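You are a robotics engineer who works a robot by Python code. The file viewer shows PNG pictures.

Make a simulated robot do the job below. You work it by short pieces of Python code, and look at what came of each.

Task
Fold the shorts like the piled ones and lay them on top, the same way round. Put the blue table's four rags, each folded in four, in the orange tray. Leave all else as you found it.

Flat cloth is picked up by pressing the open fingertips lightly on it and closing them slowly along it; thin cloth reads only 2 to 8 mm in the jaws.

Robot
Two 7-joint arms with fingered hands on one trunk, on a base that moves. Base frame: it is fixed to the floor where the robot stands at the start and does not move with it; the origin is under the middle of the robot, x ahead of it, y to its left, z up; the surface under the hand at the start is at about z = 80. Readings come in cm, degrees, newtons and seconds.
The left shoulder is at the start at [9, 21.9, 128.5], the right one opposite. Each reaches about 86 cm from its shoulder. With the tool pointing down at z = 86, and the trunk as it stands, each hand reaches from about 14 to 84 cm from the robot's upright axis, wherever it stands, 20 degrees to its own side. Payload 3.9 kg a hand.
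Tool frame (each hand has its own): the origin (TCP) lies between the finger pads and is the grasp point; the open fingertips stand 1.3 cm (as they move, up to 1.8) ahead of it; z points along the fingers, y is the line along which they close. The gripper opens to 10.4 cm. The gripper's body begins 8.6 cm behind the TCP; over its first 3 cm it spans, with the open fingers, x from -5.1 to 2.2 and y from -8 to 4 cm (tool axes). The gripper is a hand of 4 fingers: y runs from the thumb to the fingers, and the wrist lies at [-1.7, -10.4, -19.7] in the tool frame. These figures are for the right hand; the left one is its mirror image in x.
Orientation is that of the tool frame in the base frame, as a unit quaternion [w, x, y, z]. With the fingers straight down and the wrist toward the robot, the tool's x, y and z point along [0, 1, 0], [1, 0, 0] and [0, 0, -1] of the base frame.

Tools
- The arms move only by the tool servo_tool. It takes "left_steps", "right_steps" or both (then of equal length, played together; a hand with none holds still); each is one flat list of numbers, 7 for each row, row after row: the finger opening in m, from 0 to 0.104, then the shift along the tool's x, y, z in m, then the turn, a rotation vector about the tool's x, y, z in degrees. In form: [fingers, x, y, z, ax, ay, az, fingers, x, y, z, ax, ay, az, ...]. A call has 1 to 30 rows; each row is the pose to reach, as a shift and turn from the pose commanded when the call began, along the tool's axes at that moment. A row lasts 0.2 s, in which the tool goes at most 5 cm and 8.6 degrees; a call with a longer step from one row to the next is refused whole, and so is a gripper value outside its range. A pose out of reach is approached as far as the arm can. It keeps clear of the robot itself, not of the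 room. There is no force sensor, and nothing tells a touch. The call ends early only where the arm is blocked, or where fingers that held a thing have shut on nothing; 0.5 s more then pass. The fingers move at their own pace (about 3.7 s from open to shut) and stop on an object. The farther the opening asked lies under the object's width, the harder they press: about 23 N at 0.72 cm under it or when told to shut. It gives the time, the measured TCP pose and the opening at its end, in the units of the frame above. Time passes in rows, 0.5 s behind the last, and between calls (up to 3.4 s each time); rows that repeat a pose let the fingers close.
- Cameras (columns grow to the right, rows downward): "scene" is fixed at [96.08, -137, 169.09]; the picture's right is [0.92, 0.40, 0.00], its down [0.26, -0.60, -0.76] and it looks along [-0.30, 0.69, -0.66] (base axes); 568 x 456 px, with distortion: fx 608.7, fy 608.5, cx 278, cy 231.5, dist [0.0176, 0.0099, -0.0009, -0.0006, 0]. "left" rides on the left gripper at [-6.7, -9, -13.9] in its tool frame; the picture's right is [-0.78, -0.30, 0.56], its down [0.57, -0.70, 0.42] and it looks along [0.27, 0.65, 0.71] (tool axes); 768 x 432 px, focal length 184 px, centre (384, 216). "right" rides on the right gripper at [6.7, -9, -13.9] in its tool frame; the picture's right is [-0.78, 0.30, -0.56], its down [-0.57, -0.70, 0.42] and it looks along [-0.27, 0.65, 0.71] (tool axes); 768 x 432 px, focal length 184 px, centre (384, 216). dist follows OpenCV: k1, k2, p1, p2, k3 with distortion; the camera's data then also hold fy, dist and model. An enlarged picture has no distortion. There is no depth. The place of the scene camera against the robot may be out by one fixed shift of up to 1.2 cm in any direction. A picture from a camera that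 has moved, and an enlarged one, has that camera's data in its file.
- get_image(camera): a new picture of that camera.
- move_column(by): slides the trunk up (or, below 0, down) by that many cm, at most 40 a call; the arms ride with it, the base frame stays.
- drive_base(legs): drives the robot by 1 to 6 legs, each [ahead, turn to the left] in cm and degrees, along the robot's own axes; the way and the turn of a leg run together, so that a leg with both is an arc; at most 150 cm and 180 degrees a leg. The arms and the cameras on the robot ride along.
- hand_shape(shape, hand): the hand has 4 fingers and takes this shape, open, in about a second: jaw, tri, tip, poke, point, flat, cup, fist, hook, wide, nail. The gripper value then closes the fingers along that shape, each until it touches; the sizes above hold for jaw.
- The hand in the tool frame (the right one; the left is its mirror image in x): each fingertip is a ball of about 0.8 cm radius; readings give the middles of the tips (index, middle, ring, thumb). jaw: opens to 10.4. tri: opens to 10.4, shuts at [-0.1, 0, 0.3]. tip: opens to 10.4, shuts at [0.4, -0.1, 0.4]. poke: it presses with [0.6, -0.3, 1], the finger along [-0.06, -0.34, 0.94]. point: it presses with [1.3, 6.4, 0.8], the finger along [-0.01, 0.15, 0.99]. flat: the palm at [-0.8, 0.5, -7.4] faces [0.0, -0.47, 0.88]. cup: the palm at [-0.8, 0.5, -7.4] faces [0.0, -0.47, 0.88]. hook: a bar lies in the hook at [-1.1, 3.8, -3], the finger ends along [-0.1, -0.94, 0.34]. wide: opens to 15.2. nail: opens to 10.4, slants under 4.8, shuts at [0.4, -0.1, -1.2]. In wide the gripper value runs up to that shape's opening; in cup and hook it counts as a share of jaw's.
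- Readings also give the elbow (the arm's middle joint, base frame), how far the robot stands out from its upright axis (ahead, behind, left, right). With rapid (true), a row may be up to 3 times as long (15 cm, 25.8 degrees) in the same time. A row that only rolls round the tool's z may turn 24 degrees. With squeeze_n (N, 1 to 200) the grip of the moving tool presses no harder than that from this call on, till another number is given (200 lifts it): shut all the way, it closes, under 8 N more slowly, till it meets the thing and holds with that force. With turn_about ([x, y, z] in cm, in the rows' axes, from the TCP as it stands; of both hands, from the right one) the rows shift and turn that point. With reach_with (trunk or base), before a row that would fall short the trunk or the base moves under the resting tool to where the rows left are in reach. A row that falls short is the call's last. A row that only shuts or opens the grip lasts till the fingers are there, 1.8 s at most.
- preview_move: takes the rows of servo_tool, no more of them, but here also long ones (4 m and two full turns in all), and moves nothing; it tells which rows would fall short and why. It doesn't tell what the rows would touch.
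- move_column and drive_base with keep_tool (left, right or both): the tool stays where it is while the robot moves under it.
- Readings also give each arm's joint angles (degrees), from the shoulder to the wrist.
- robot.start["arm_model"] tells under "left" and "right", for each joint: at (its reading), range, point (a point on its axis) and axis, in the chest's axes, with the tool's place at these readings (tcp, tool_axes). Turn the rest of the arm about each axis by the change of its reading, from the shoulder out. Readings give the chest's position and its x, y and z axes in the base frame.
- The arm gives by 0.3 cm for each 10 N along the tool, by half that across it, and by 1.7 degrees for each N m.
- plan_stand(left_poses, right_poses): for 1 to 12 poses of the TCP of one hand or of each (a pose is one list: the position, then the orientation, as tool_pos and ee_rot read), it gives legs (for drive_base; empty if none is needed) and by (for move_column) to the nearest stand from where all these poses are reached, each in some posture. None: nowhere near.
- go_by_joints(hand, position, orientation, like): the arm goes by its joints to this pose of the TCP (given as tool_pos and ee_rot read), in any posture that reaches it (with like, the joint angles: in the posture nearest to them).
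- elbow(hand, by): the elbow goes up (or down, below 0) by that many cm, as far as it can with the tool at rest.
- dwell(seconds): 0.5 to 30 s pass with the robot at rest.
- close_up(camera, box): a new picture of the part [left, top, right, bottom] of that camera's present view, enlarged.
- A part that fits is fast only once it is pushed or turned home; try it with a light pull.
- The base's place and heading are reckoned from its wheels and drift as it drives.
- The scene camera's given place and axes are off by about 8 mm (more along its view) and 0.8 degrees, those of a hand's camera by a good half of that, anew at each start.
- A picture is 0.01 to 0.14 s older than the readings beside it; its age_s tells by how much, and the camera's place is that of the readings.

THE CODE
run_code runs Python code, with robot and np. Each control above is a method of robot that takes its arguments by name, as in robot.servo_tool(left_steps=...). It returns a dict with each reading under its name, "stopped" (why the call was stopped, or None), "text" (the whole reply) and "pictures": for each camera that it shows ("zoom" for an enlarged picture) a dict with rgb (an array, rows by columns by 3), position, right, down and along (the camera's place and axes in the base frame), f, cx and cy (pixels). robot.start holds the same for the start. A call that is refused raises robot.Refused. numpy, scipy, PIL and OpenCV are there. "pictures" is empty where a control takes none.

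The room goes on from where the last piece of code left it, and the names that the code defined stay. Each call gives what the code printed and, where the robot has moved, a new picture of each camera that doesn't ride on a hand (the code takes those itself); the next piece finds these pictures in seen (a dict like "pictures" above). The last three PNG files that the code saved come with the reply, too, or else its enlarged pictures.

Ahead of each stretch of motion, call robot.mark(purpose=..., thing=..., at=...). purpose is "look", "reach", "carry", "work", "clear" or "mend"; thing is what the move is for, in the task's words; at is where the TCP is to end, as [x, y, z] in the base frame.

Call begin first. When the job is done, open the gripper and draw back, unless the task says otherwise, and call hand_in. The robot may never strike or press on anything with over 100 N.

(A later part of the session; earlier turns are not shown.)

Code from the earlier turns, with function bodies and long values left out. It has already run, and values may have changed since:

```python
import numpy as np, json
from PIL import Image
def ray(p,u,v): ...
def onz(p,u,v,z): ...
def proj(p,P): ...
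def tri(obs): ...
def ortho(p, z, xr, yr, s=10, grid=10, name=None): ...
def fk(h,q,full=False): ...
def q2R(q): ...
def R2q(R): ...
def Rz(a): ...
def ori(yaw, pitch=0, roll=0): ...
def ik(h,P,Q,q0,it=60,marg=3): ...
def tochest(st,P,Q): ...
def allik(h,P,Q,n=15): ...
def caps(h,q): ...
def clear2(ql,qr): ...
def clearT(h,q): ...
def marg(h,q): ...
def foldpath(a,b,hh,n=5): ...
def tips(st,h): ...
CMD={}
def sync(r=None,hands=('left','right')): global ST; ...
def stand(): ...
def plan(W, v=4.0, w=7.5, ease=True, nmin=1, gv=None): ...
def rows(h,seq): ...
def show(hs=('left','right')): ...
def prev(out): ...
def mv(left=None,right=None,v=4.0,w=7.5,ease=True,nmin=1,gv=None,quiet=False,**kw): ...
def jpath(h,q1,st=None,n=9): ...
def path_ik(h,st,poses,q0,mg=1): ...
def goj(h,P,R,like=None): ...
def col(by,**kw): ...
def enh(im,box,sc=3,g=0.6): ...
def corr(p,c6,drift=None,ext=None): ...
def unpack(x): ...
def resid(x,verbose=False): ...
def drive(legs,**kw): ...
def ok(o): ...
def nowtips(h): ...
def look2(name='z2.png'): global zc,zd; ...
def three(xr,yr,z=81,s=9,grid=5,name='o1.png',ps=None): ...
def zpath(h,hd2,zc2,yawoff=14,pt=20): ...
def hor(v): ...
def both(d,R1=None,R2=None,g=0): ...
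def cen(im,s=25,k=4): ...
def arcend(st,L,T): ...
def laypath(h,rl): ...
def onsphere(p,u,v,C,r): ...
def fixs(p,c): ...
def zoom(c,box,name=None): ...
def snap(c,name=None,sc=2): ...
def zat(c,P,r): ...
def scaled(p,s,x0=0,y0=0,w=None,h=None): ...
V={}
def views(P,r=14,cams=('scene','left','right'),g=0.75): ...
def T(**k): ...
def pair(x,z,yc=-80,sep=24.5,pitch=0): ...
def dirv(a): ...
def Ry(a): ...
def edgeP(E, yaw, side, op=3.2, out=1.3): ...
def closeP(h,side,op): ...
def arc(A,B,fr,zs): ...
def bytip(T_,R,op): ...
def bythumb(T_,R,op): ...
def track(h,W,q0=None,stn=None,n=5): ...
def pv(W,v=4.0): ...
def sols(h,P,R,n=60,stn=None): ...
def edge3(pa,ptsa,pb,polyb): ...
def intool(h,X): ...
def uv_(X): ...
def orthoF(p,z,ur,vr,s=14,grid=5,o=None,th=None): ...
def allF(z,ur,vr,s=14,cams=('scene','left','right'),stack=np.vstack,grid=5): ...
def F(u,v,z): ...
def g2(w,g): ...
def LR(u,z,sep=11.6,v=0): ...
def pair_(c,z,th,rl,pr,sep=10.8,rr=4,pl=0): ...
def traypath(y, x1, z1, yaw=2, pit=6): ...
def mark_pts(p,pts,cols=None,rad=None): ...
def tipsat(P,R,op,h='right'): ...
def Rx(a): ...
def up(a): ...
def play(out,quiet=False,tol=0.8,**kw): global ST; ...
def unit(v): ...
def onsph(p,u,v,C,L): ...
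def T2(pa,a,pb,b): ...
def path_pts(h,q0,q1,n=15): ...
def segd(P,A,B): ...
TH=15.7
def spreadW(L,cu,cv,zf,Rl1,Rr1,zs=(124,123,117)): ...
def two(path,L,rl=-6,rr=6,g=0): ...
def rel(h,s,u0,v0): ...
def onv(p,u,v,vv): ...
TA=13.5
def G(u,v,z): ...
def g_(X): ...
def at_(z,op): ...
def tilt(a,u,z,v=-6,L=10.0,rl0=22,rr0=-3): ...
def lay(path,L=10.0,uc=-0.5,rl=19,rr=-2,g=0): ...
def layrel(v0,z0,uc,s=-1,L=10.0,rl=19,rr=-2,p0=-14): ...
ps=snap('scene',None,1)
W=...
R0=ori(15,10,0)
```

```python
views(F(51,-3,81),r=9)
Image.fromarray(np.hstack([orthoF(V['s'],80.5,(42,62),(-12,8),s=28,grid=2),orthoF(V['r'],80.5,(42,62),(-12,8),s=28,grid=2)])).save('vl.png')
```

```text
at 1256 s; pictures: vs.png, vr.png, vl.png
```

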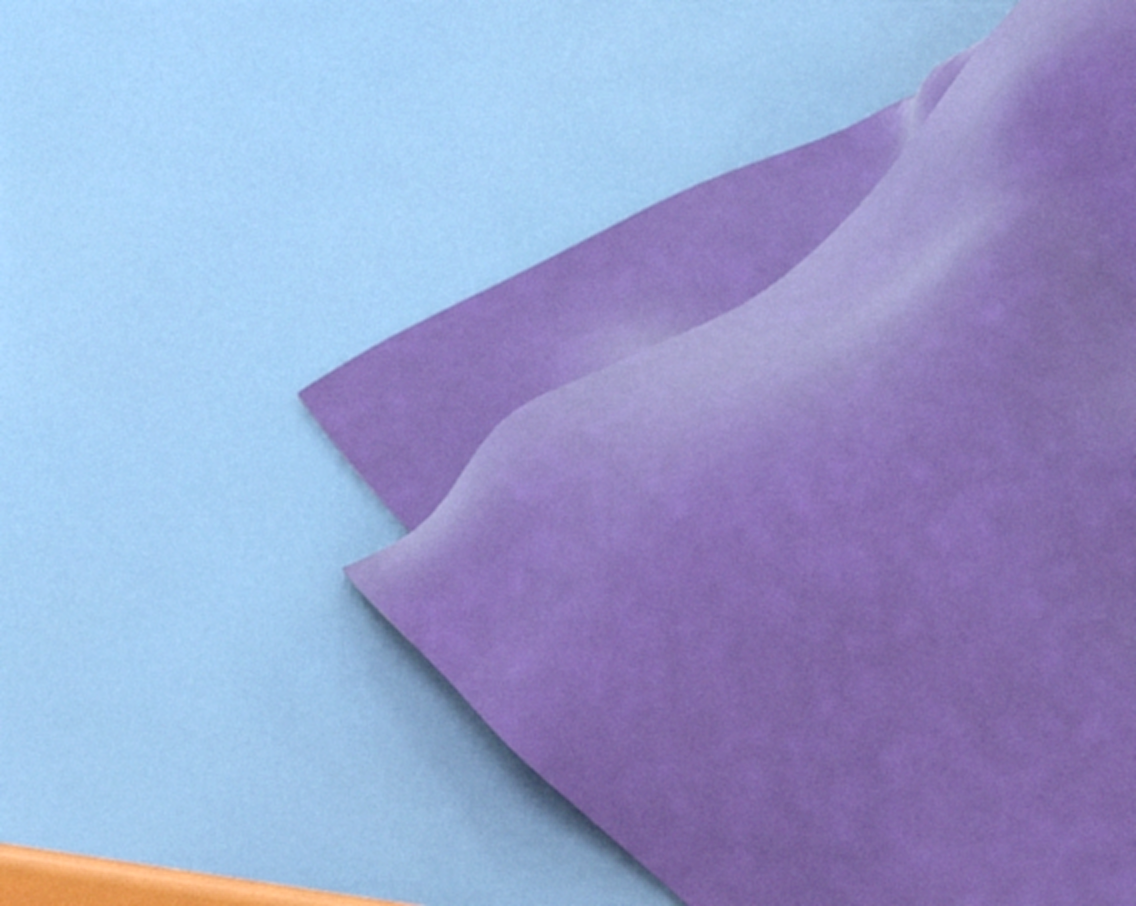

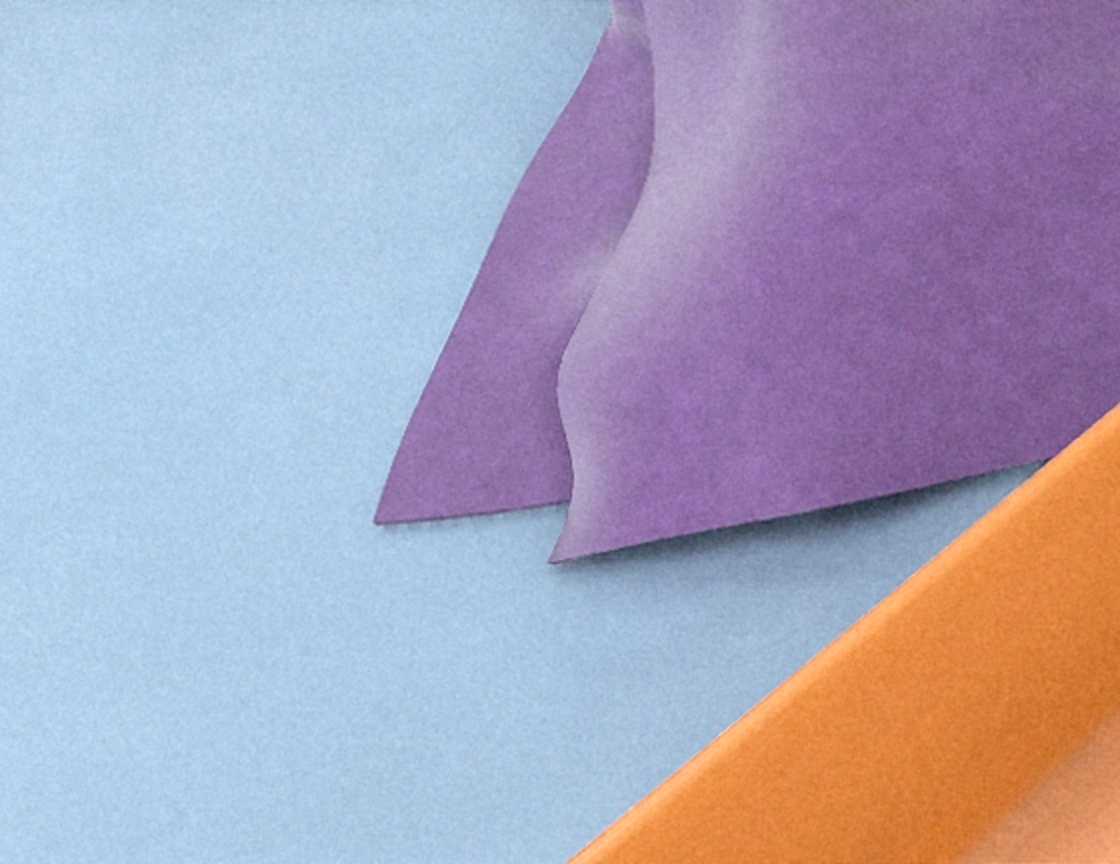

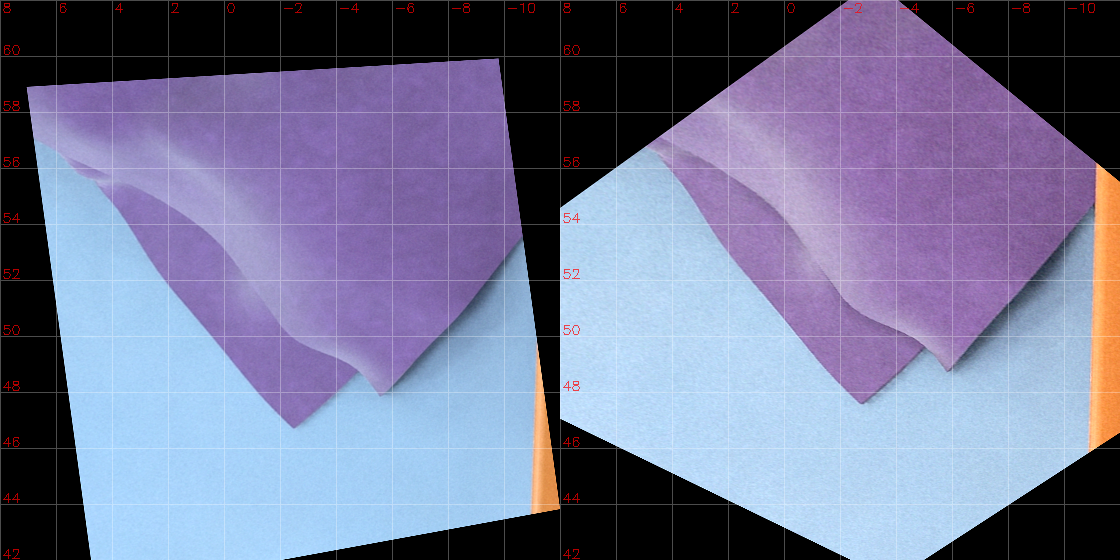

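```python
Cn=F(47.3,-2.6,0); ea=dirv(TH+39); eb=dirv(TH-50)
Rp=ori(TH+30,2,0); Tt=Cn+eb*1.45-ea*1.3
def at_(z,op): return bythumb(Tt+up(z),Rp,op)
print([ (round((t-Cn)@eb,1),round((t-Cn)@ea,1)) for t in tipsat(at_(81,3.2)[0],Rp,3.2,'left')])
W=[(F(52,3,92),ori(TH+18,2,0),3.2),at_(84.5,3.2),at_(81.0,3.2)]
track('left',W+[(F(50,0,95),ori(TH+15,0,0),0),(F(56,6,122),ori(-20,0,30),0)]); r=pv({'left':W})
```

```text
[(np.float64(3.1), np.float64(3.3)), (np.float64(1.2), np.float64(3.6)), (np.float64(-0.8), np.float64(3.9)), (np.float64(1.4), np.float64(-1.3))]
left [ 71. -69.  92.] [ 59  42 -77 120  28 -97 106] 0.0
left [ 71. -76.  85.] [  62   25  -88  105   30 -102  126] 0.0
left [ 71. -76.  81.] [ 58  23 -89 101  25 -99 125] 0.0
left [ 70. -72.  95.] [ 73  43 -83 123  40 -95 112] 0.0
left [ 74. -65. 122.] [108  64 -78 122  71 -79  40] 0.0
every row is in reach
left fingertips at the last pose, as now bent (base frame): [[72.9, -74.7, 81.1], [71.5, -73.3, 81.1], [69.9, -71.9, 81.5], [68.8, -77.6, 81.0]]
at 1256 s; pictures: scene
```

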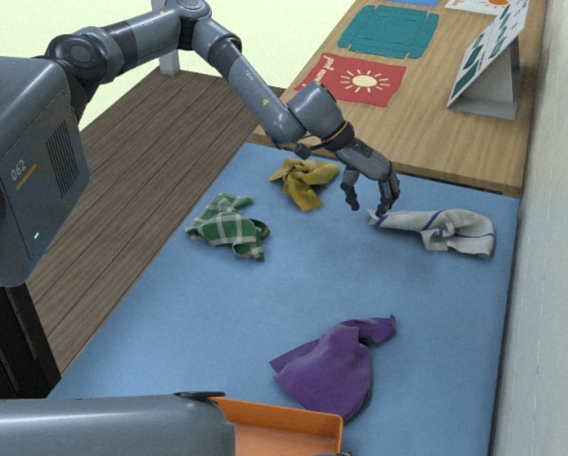

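```python
Rp=ori(TH+36,2,0); Tt=Cn+eb*1.45-ea*1.3
W=[(F(52,3,92),ori(TH+22,2,0),3.2),at_(84.5,3.2),at_(80.8,3.2)]
robot.mark(purpose='reach',thing='purple rag',at=list(W[-1][0]))
mv(left=W,v=[3.5,2.8,1.1])
views(F(49,-2,81),r=7)
```

```text
left [70.4, -75.68, 81.35] err [ 0.03 -0.07  0.17] rot 0.3 gap 2.96 q [56, 20, -86, 98, 25, -104, 127] tipz [81.06 81.08 81.4  80.96]
at 1259 s; pictures: scene, vs.png, vl.png, vr.png
```

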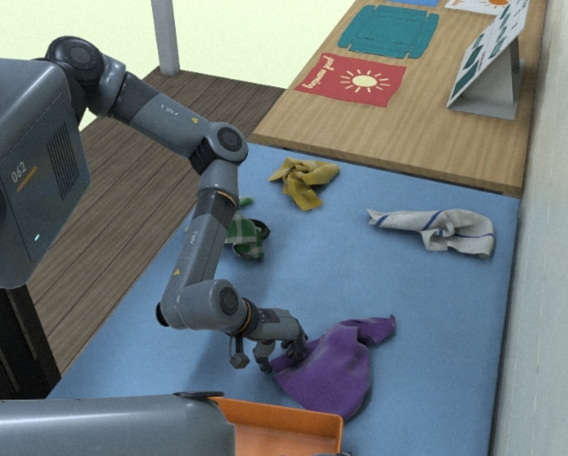

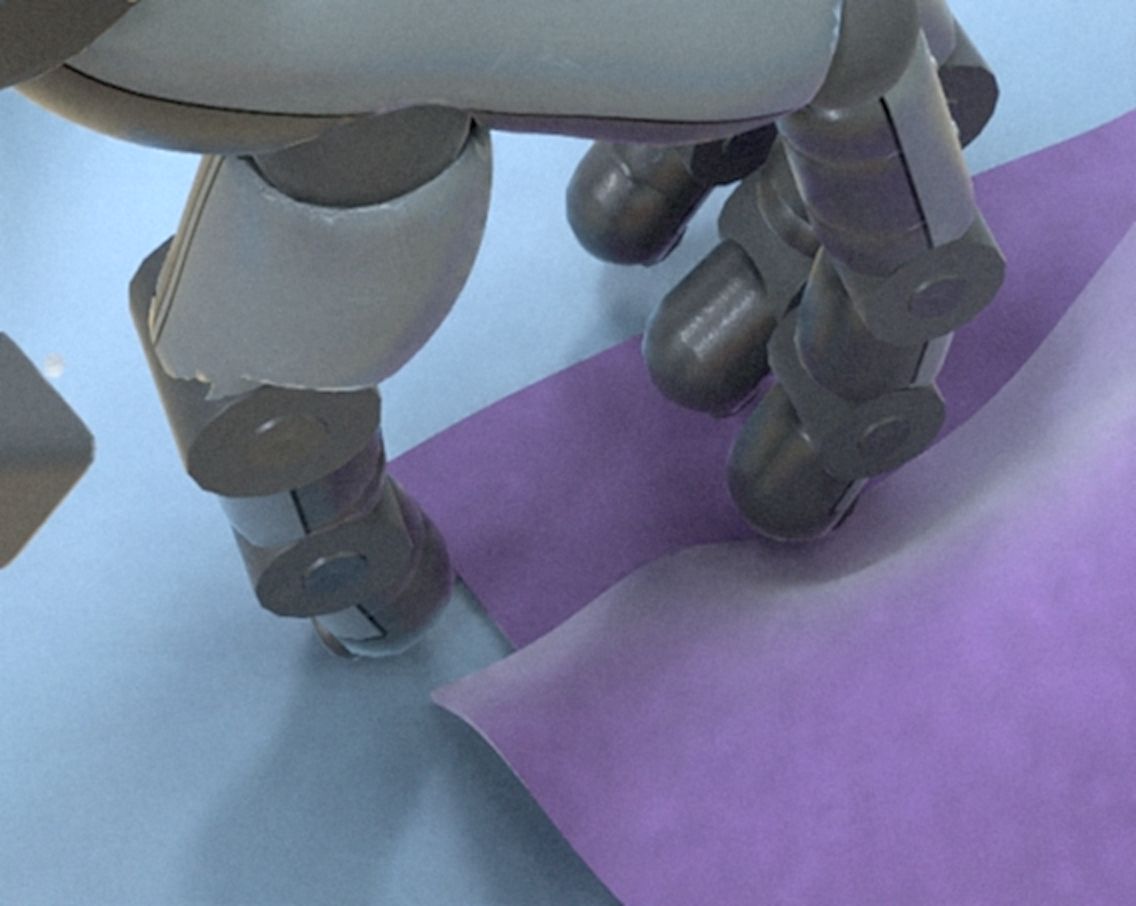

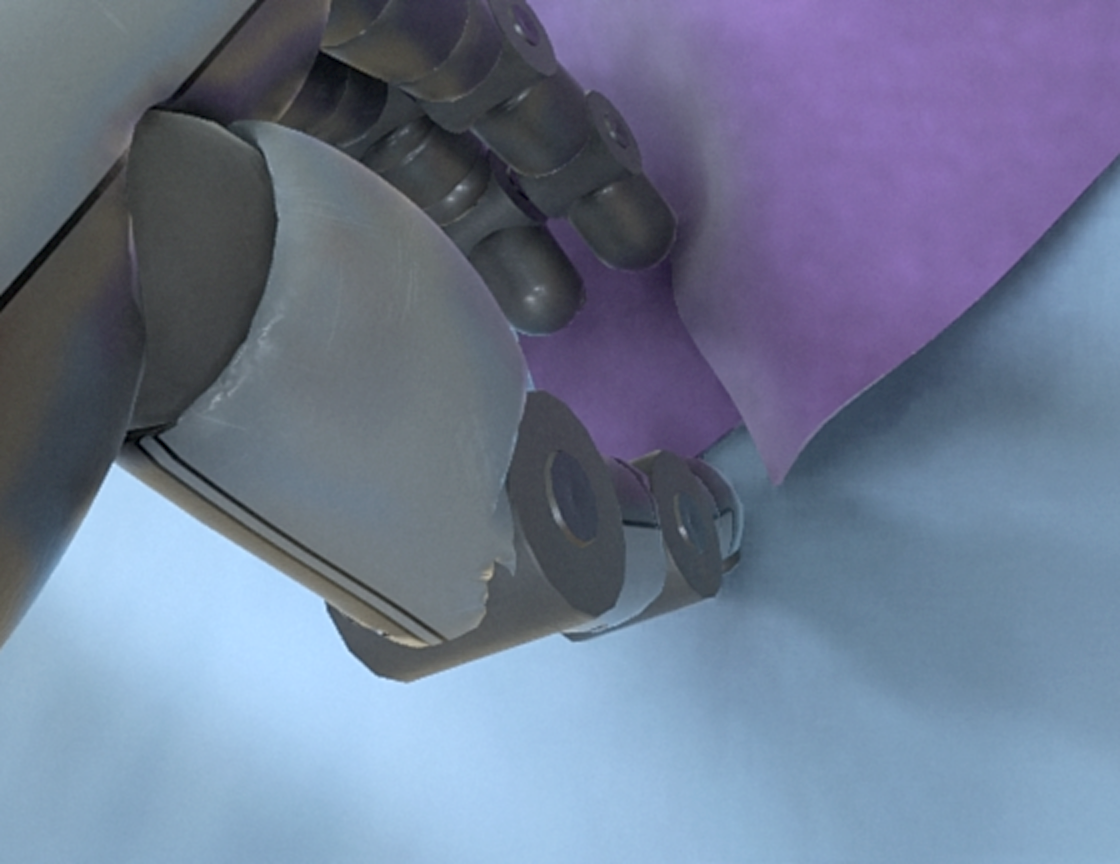

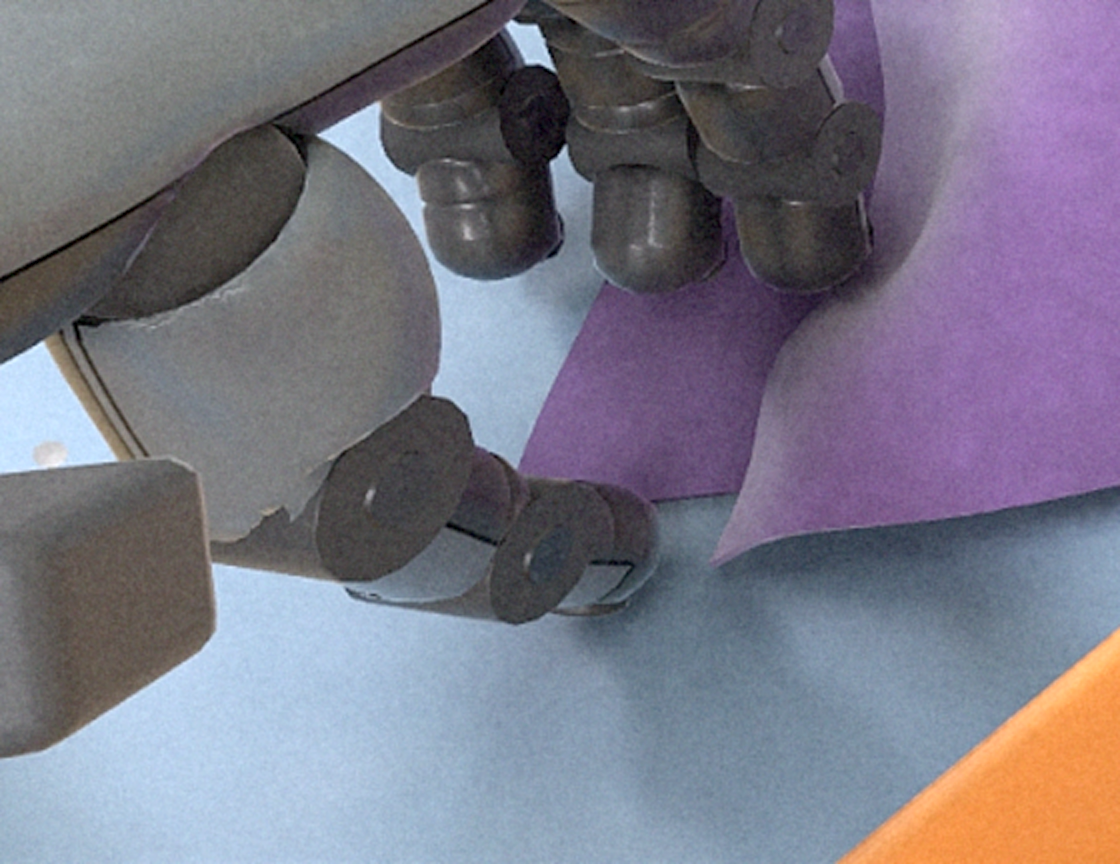

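```python
robot.mark(purpose='work',thing='purple rag',at=list(at_(80.8,0.4)[0]))
Rp=ori(TH+36,4,0)
mv(left=[at_(80.8,0.4)[:2]+(0,),(None,None,0)],v=0.25,gv=0.4,ease=False)
views(F(49,-2,81),r=6,cams=('scene','right'))
```

```text
left [69.51, -76.82, 81.34] err [ 0.02 -0.1   0.17] rot 0.3 gap 0.0 q [55, 18, -87, 99, 23, -106, 129] tipz [80.82 80.85 81.19 80.93]
at 1262 s; pictures: scene, vs.png, vr.png
```

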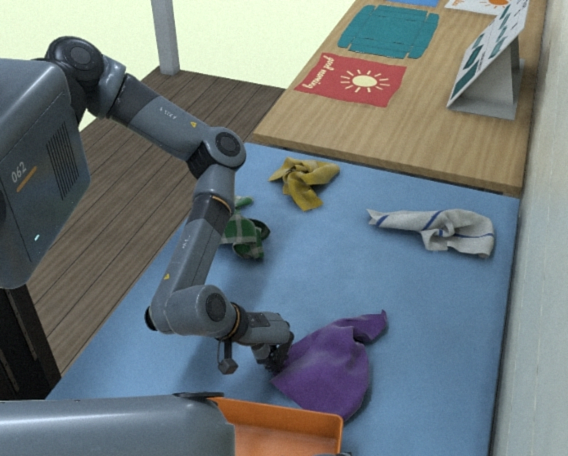

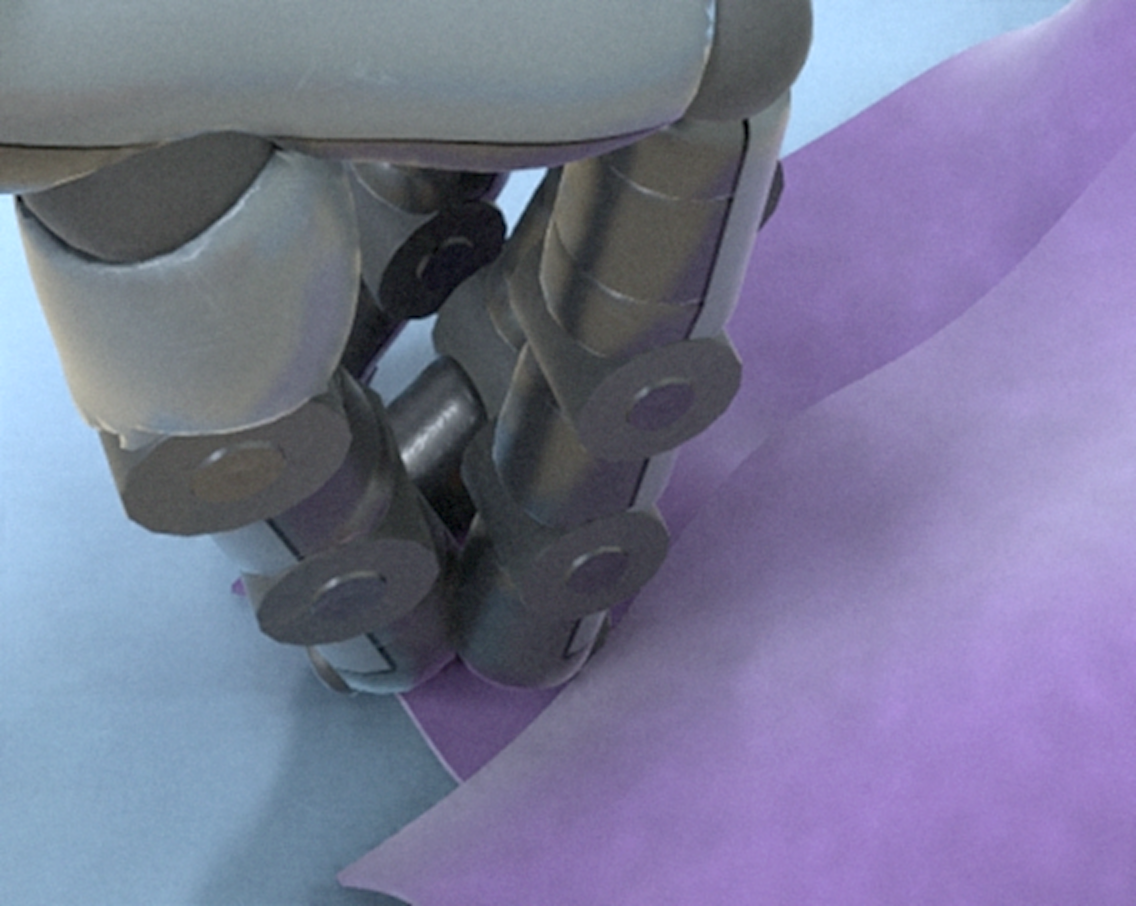

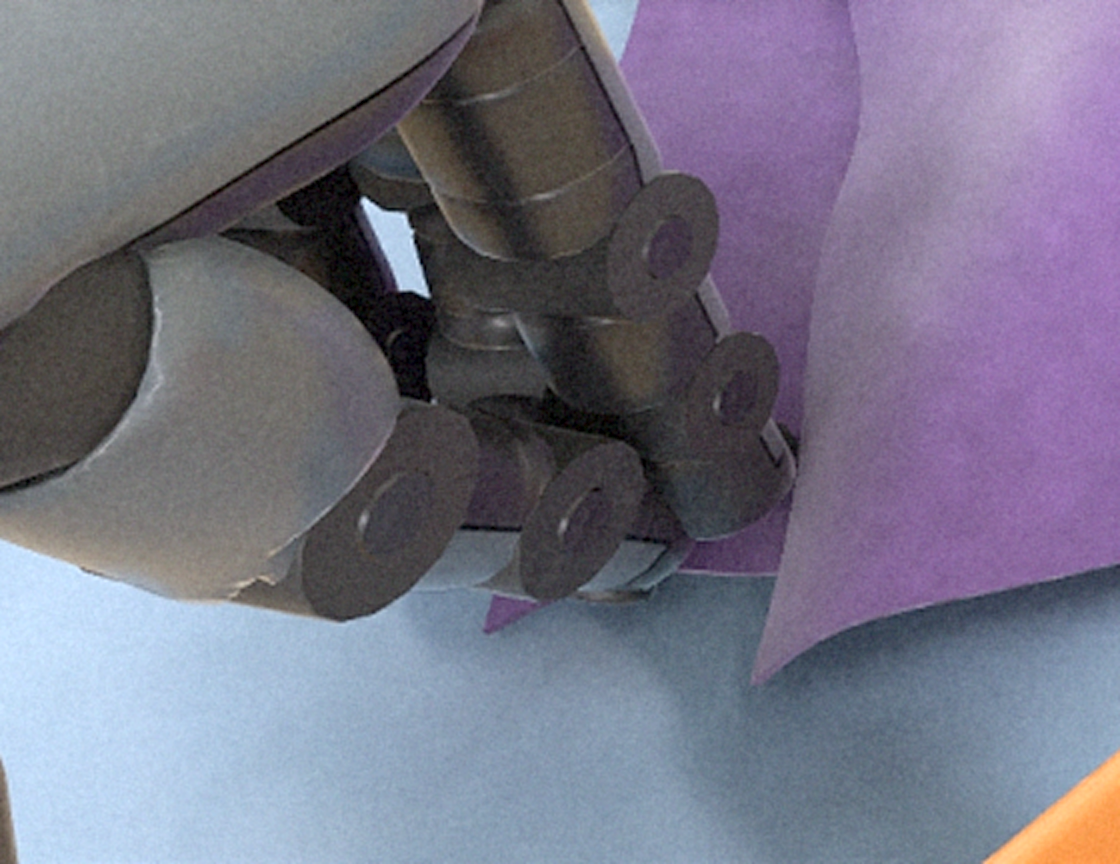

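```python
P0,R0,_=CMD['left']
robot.mark(purpose='mend',thing='purple rag',at=list(F(64,13,92)))
mv(left=[(P0+up(3),R0,0.8),(F(52,3,92),ori(TH+15,0,0),2.5),(F(62,15,94),ori(TH-20,0,0),3)],v=[1.5,3,3])
views(F(66,11,82),r=6)
```

```text
left [77.88, -54.72, 94.04] err [ 0.05 -0.04  0.04] rot 0.4 gap 3.04 q [61, 67, -72, 111, 52, -50, 50] tipz [93.6  93.68 93.97 93.87]
at 1265 s; pictures: scene, vs.png, vl.png, vr.png
```

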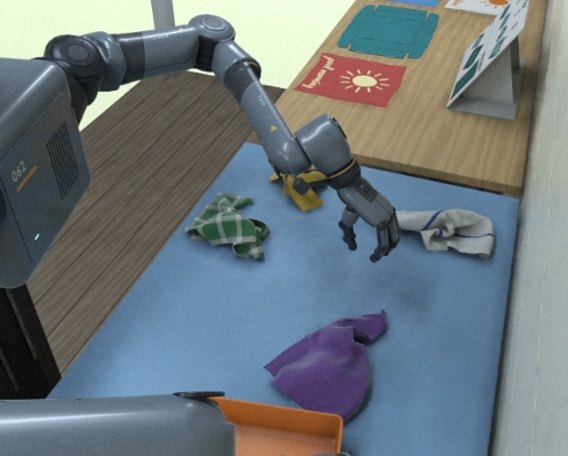

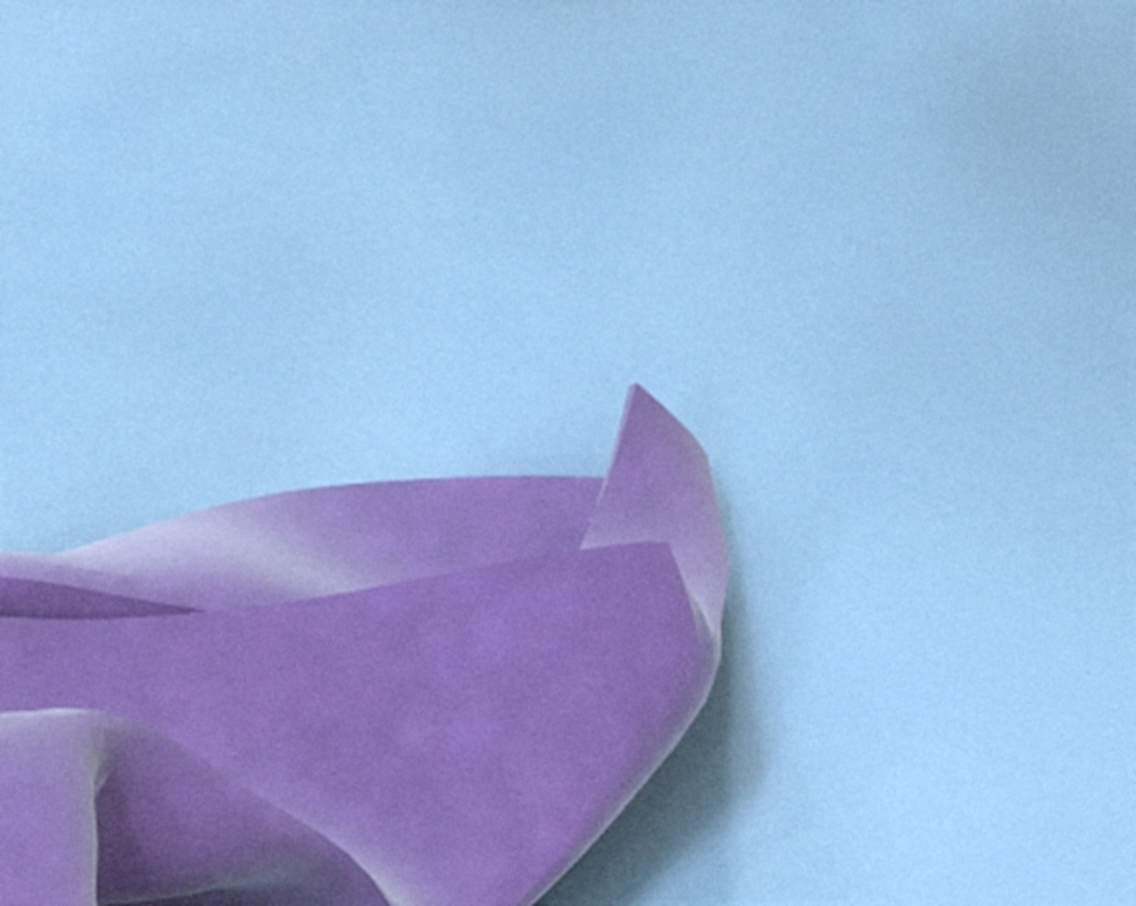

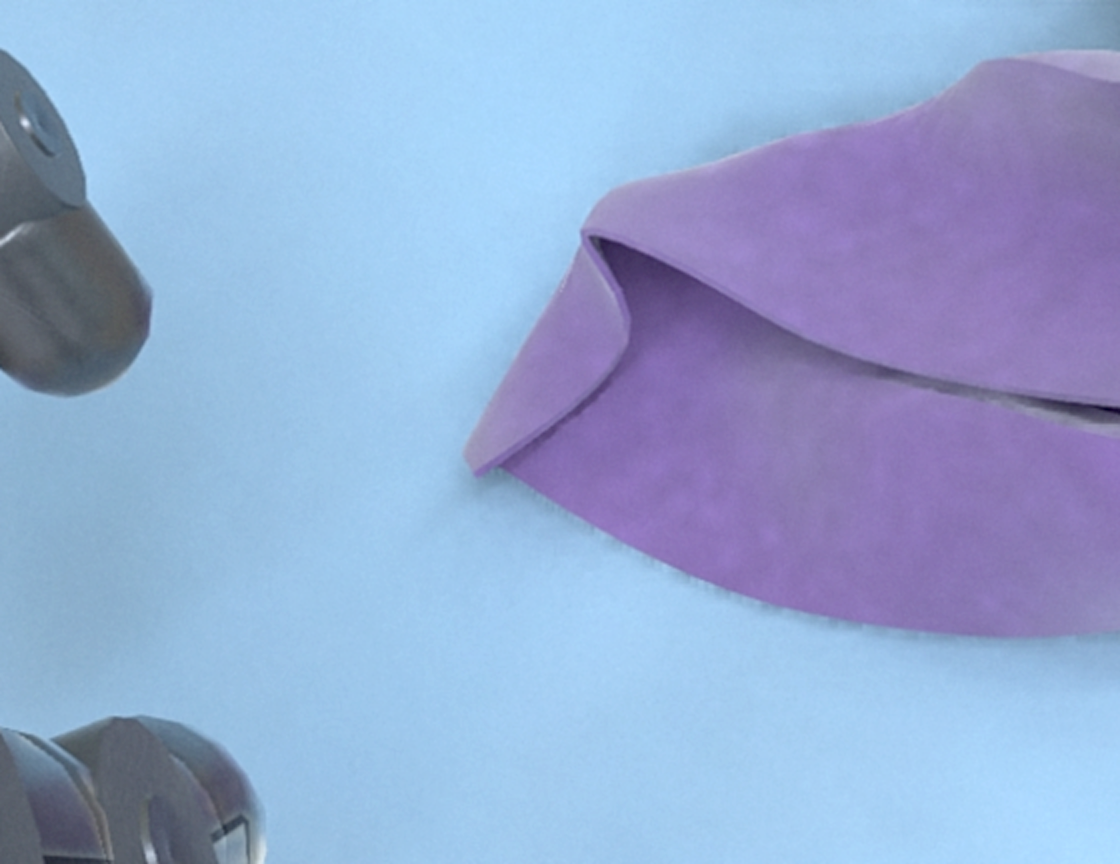

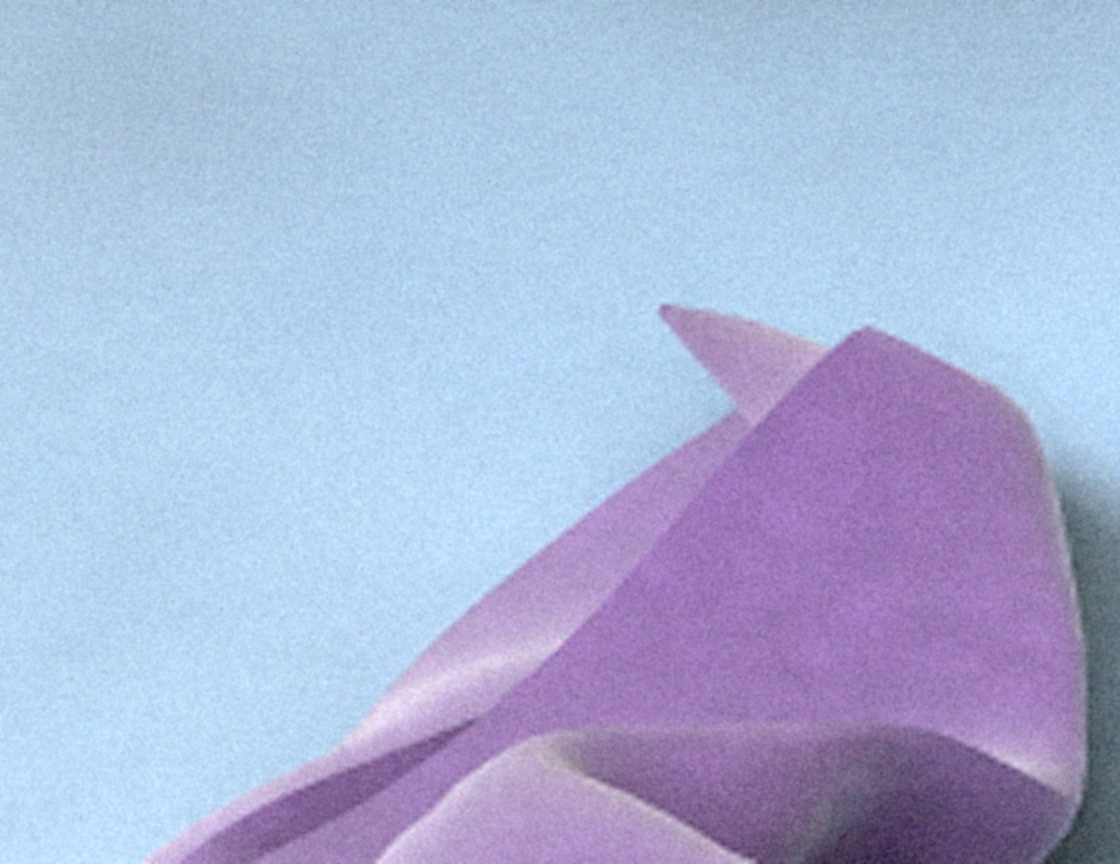

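```python
p=snap('scene'); Image.fromarray(scaled(p,2)['rgb']).save('a1.png')
Image.fromarray(orthoF(p,80.3,(20,100),(-20,70),s=10,grid=10)).save('a2.png')
```

```text
at 1265 s; pictures: a1.png, a2.png
```

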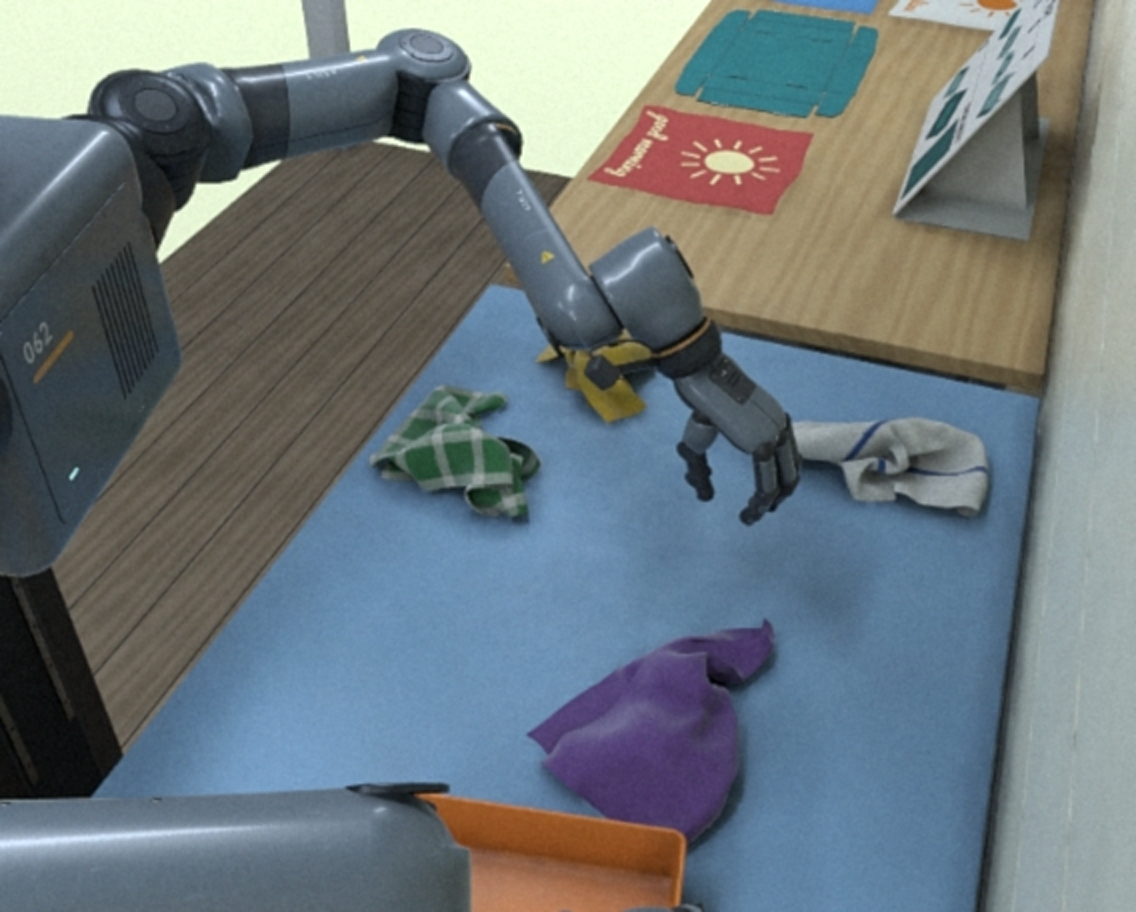

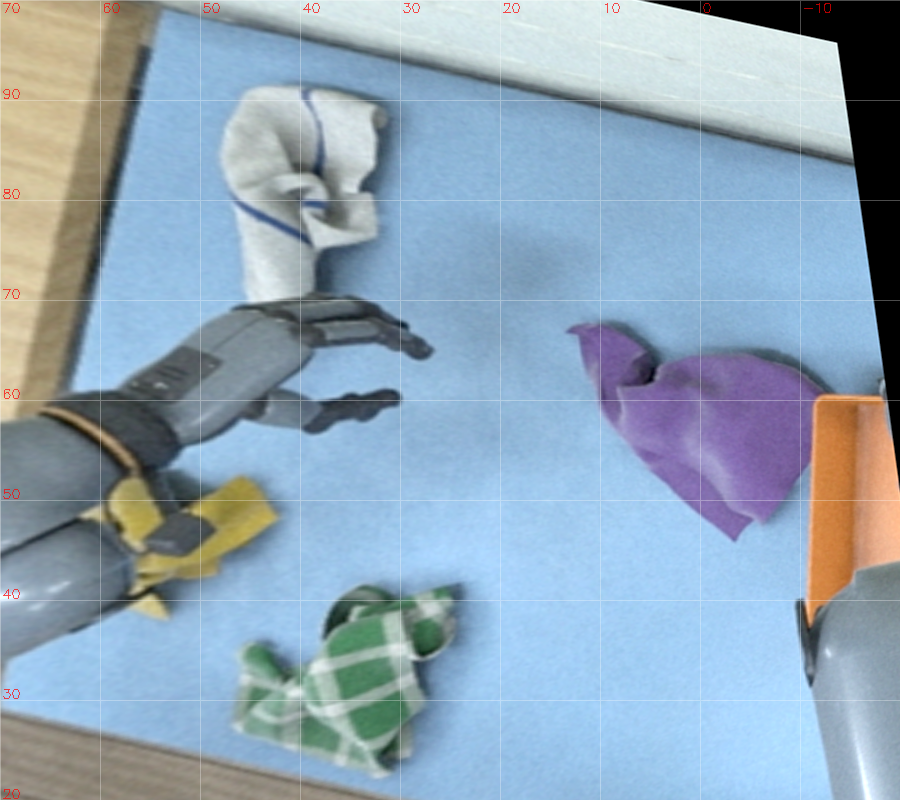

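```python
views(F(60,6,81),r=16)
show()
```

```text
left [77.88, -54.72, 94.04] err [ 0.05 -0.04  0.04] rot 0.4 gap 3.04 q [61, 67, -72, 111, 52, -50, 50] tipz [93.6  93.68 93.97 93.87]
right [86.4, -105.53, 105.92] err [ 0.02 -0.16 -0.08] rot 0.6 gap 4.0 q [54, 101, -56, 100, 135, -48, -3] tipz [106.02 105.08 104.23 105.67]
at 1265 s; pictures: vs.png, vl.png, vr.png
```

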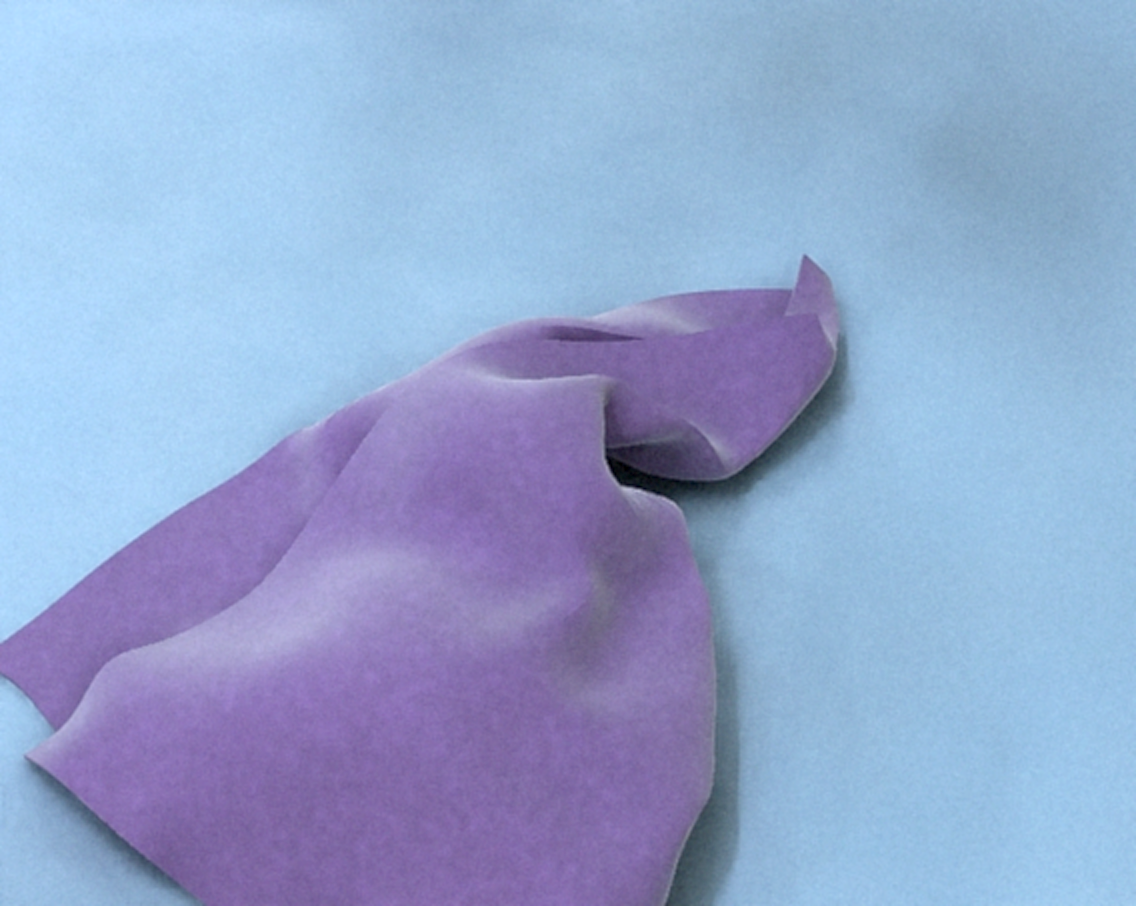

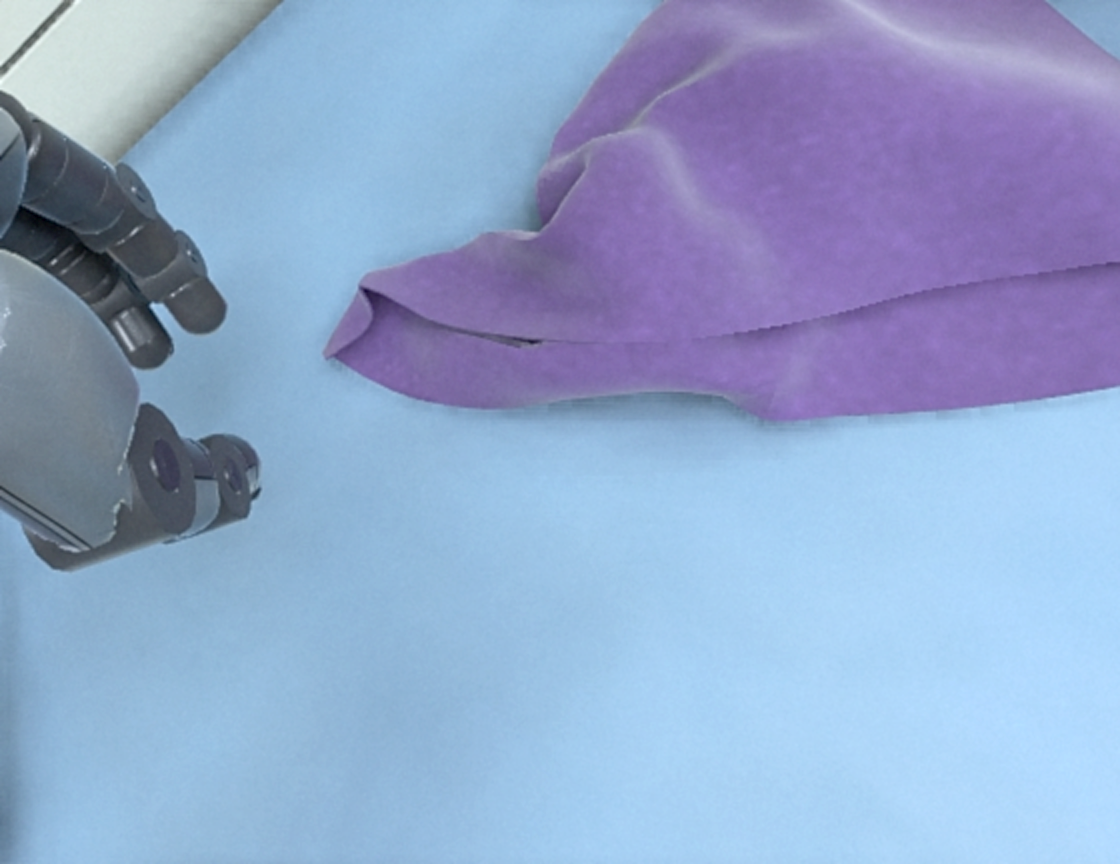

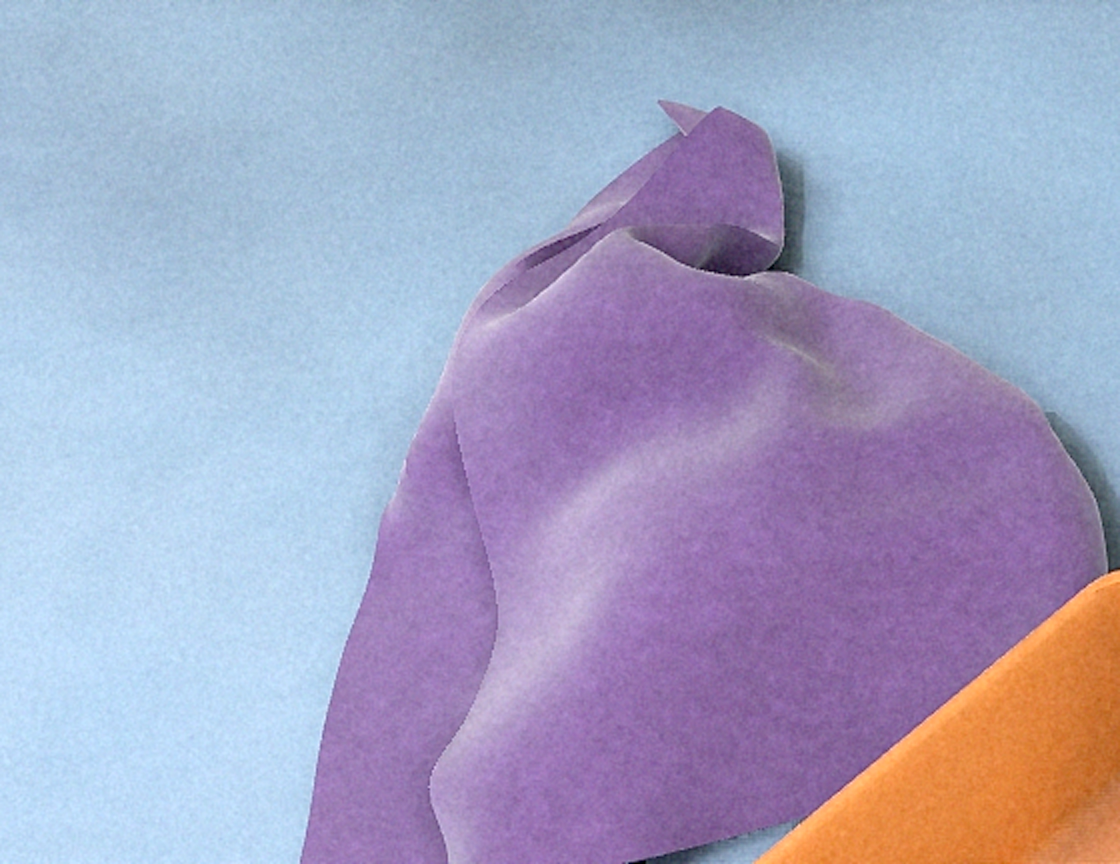

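```python
print(uv_(T(s=(805,255),l=(325,356),r=(658,100))))
print(uv_(T(s=(818,316),l=(362,288),r=(721,107))))
views(F(49,-7,81.5),r=9)
```

```text
[ 83.5 -56.   81.6] [0.34 0.28 0.61]
[67.1 12.2 81.6]
[ 84.5 -59.1  82.8] [0.29 0.43 0.7 ]
[67.3  9.  82.8]
at 1265 s; pictures: vs.png, vl.png, vr.png
```

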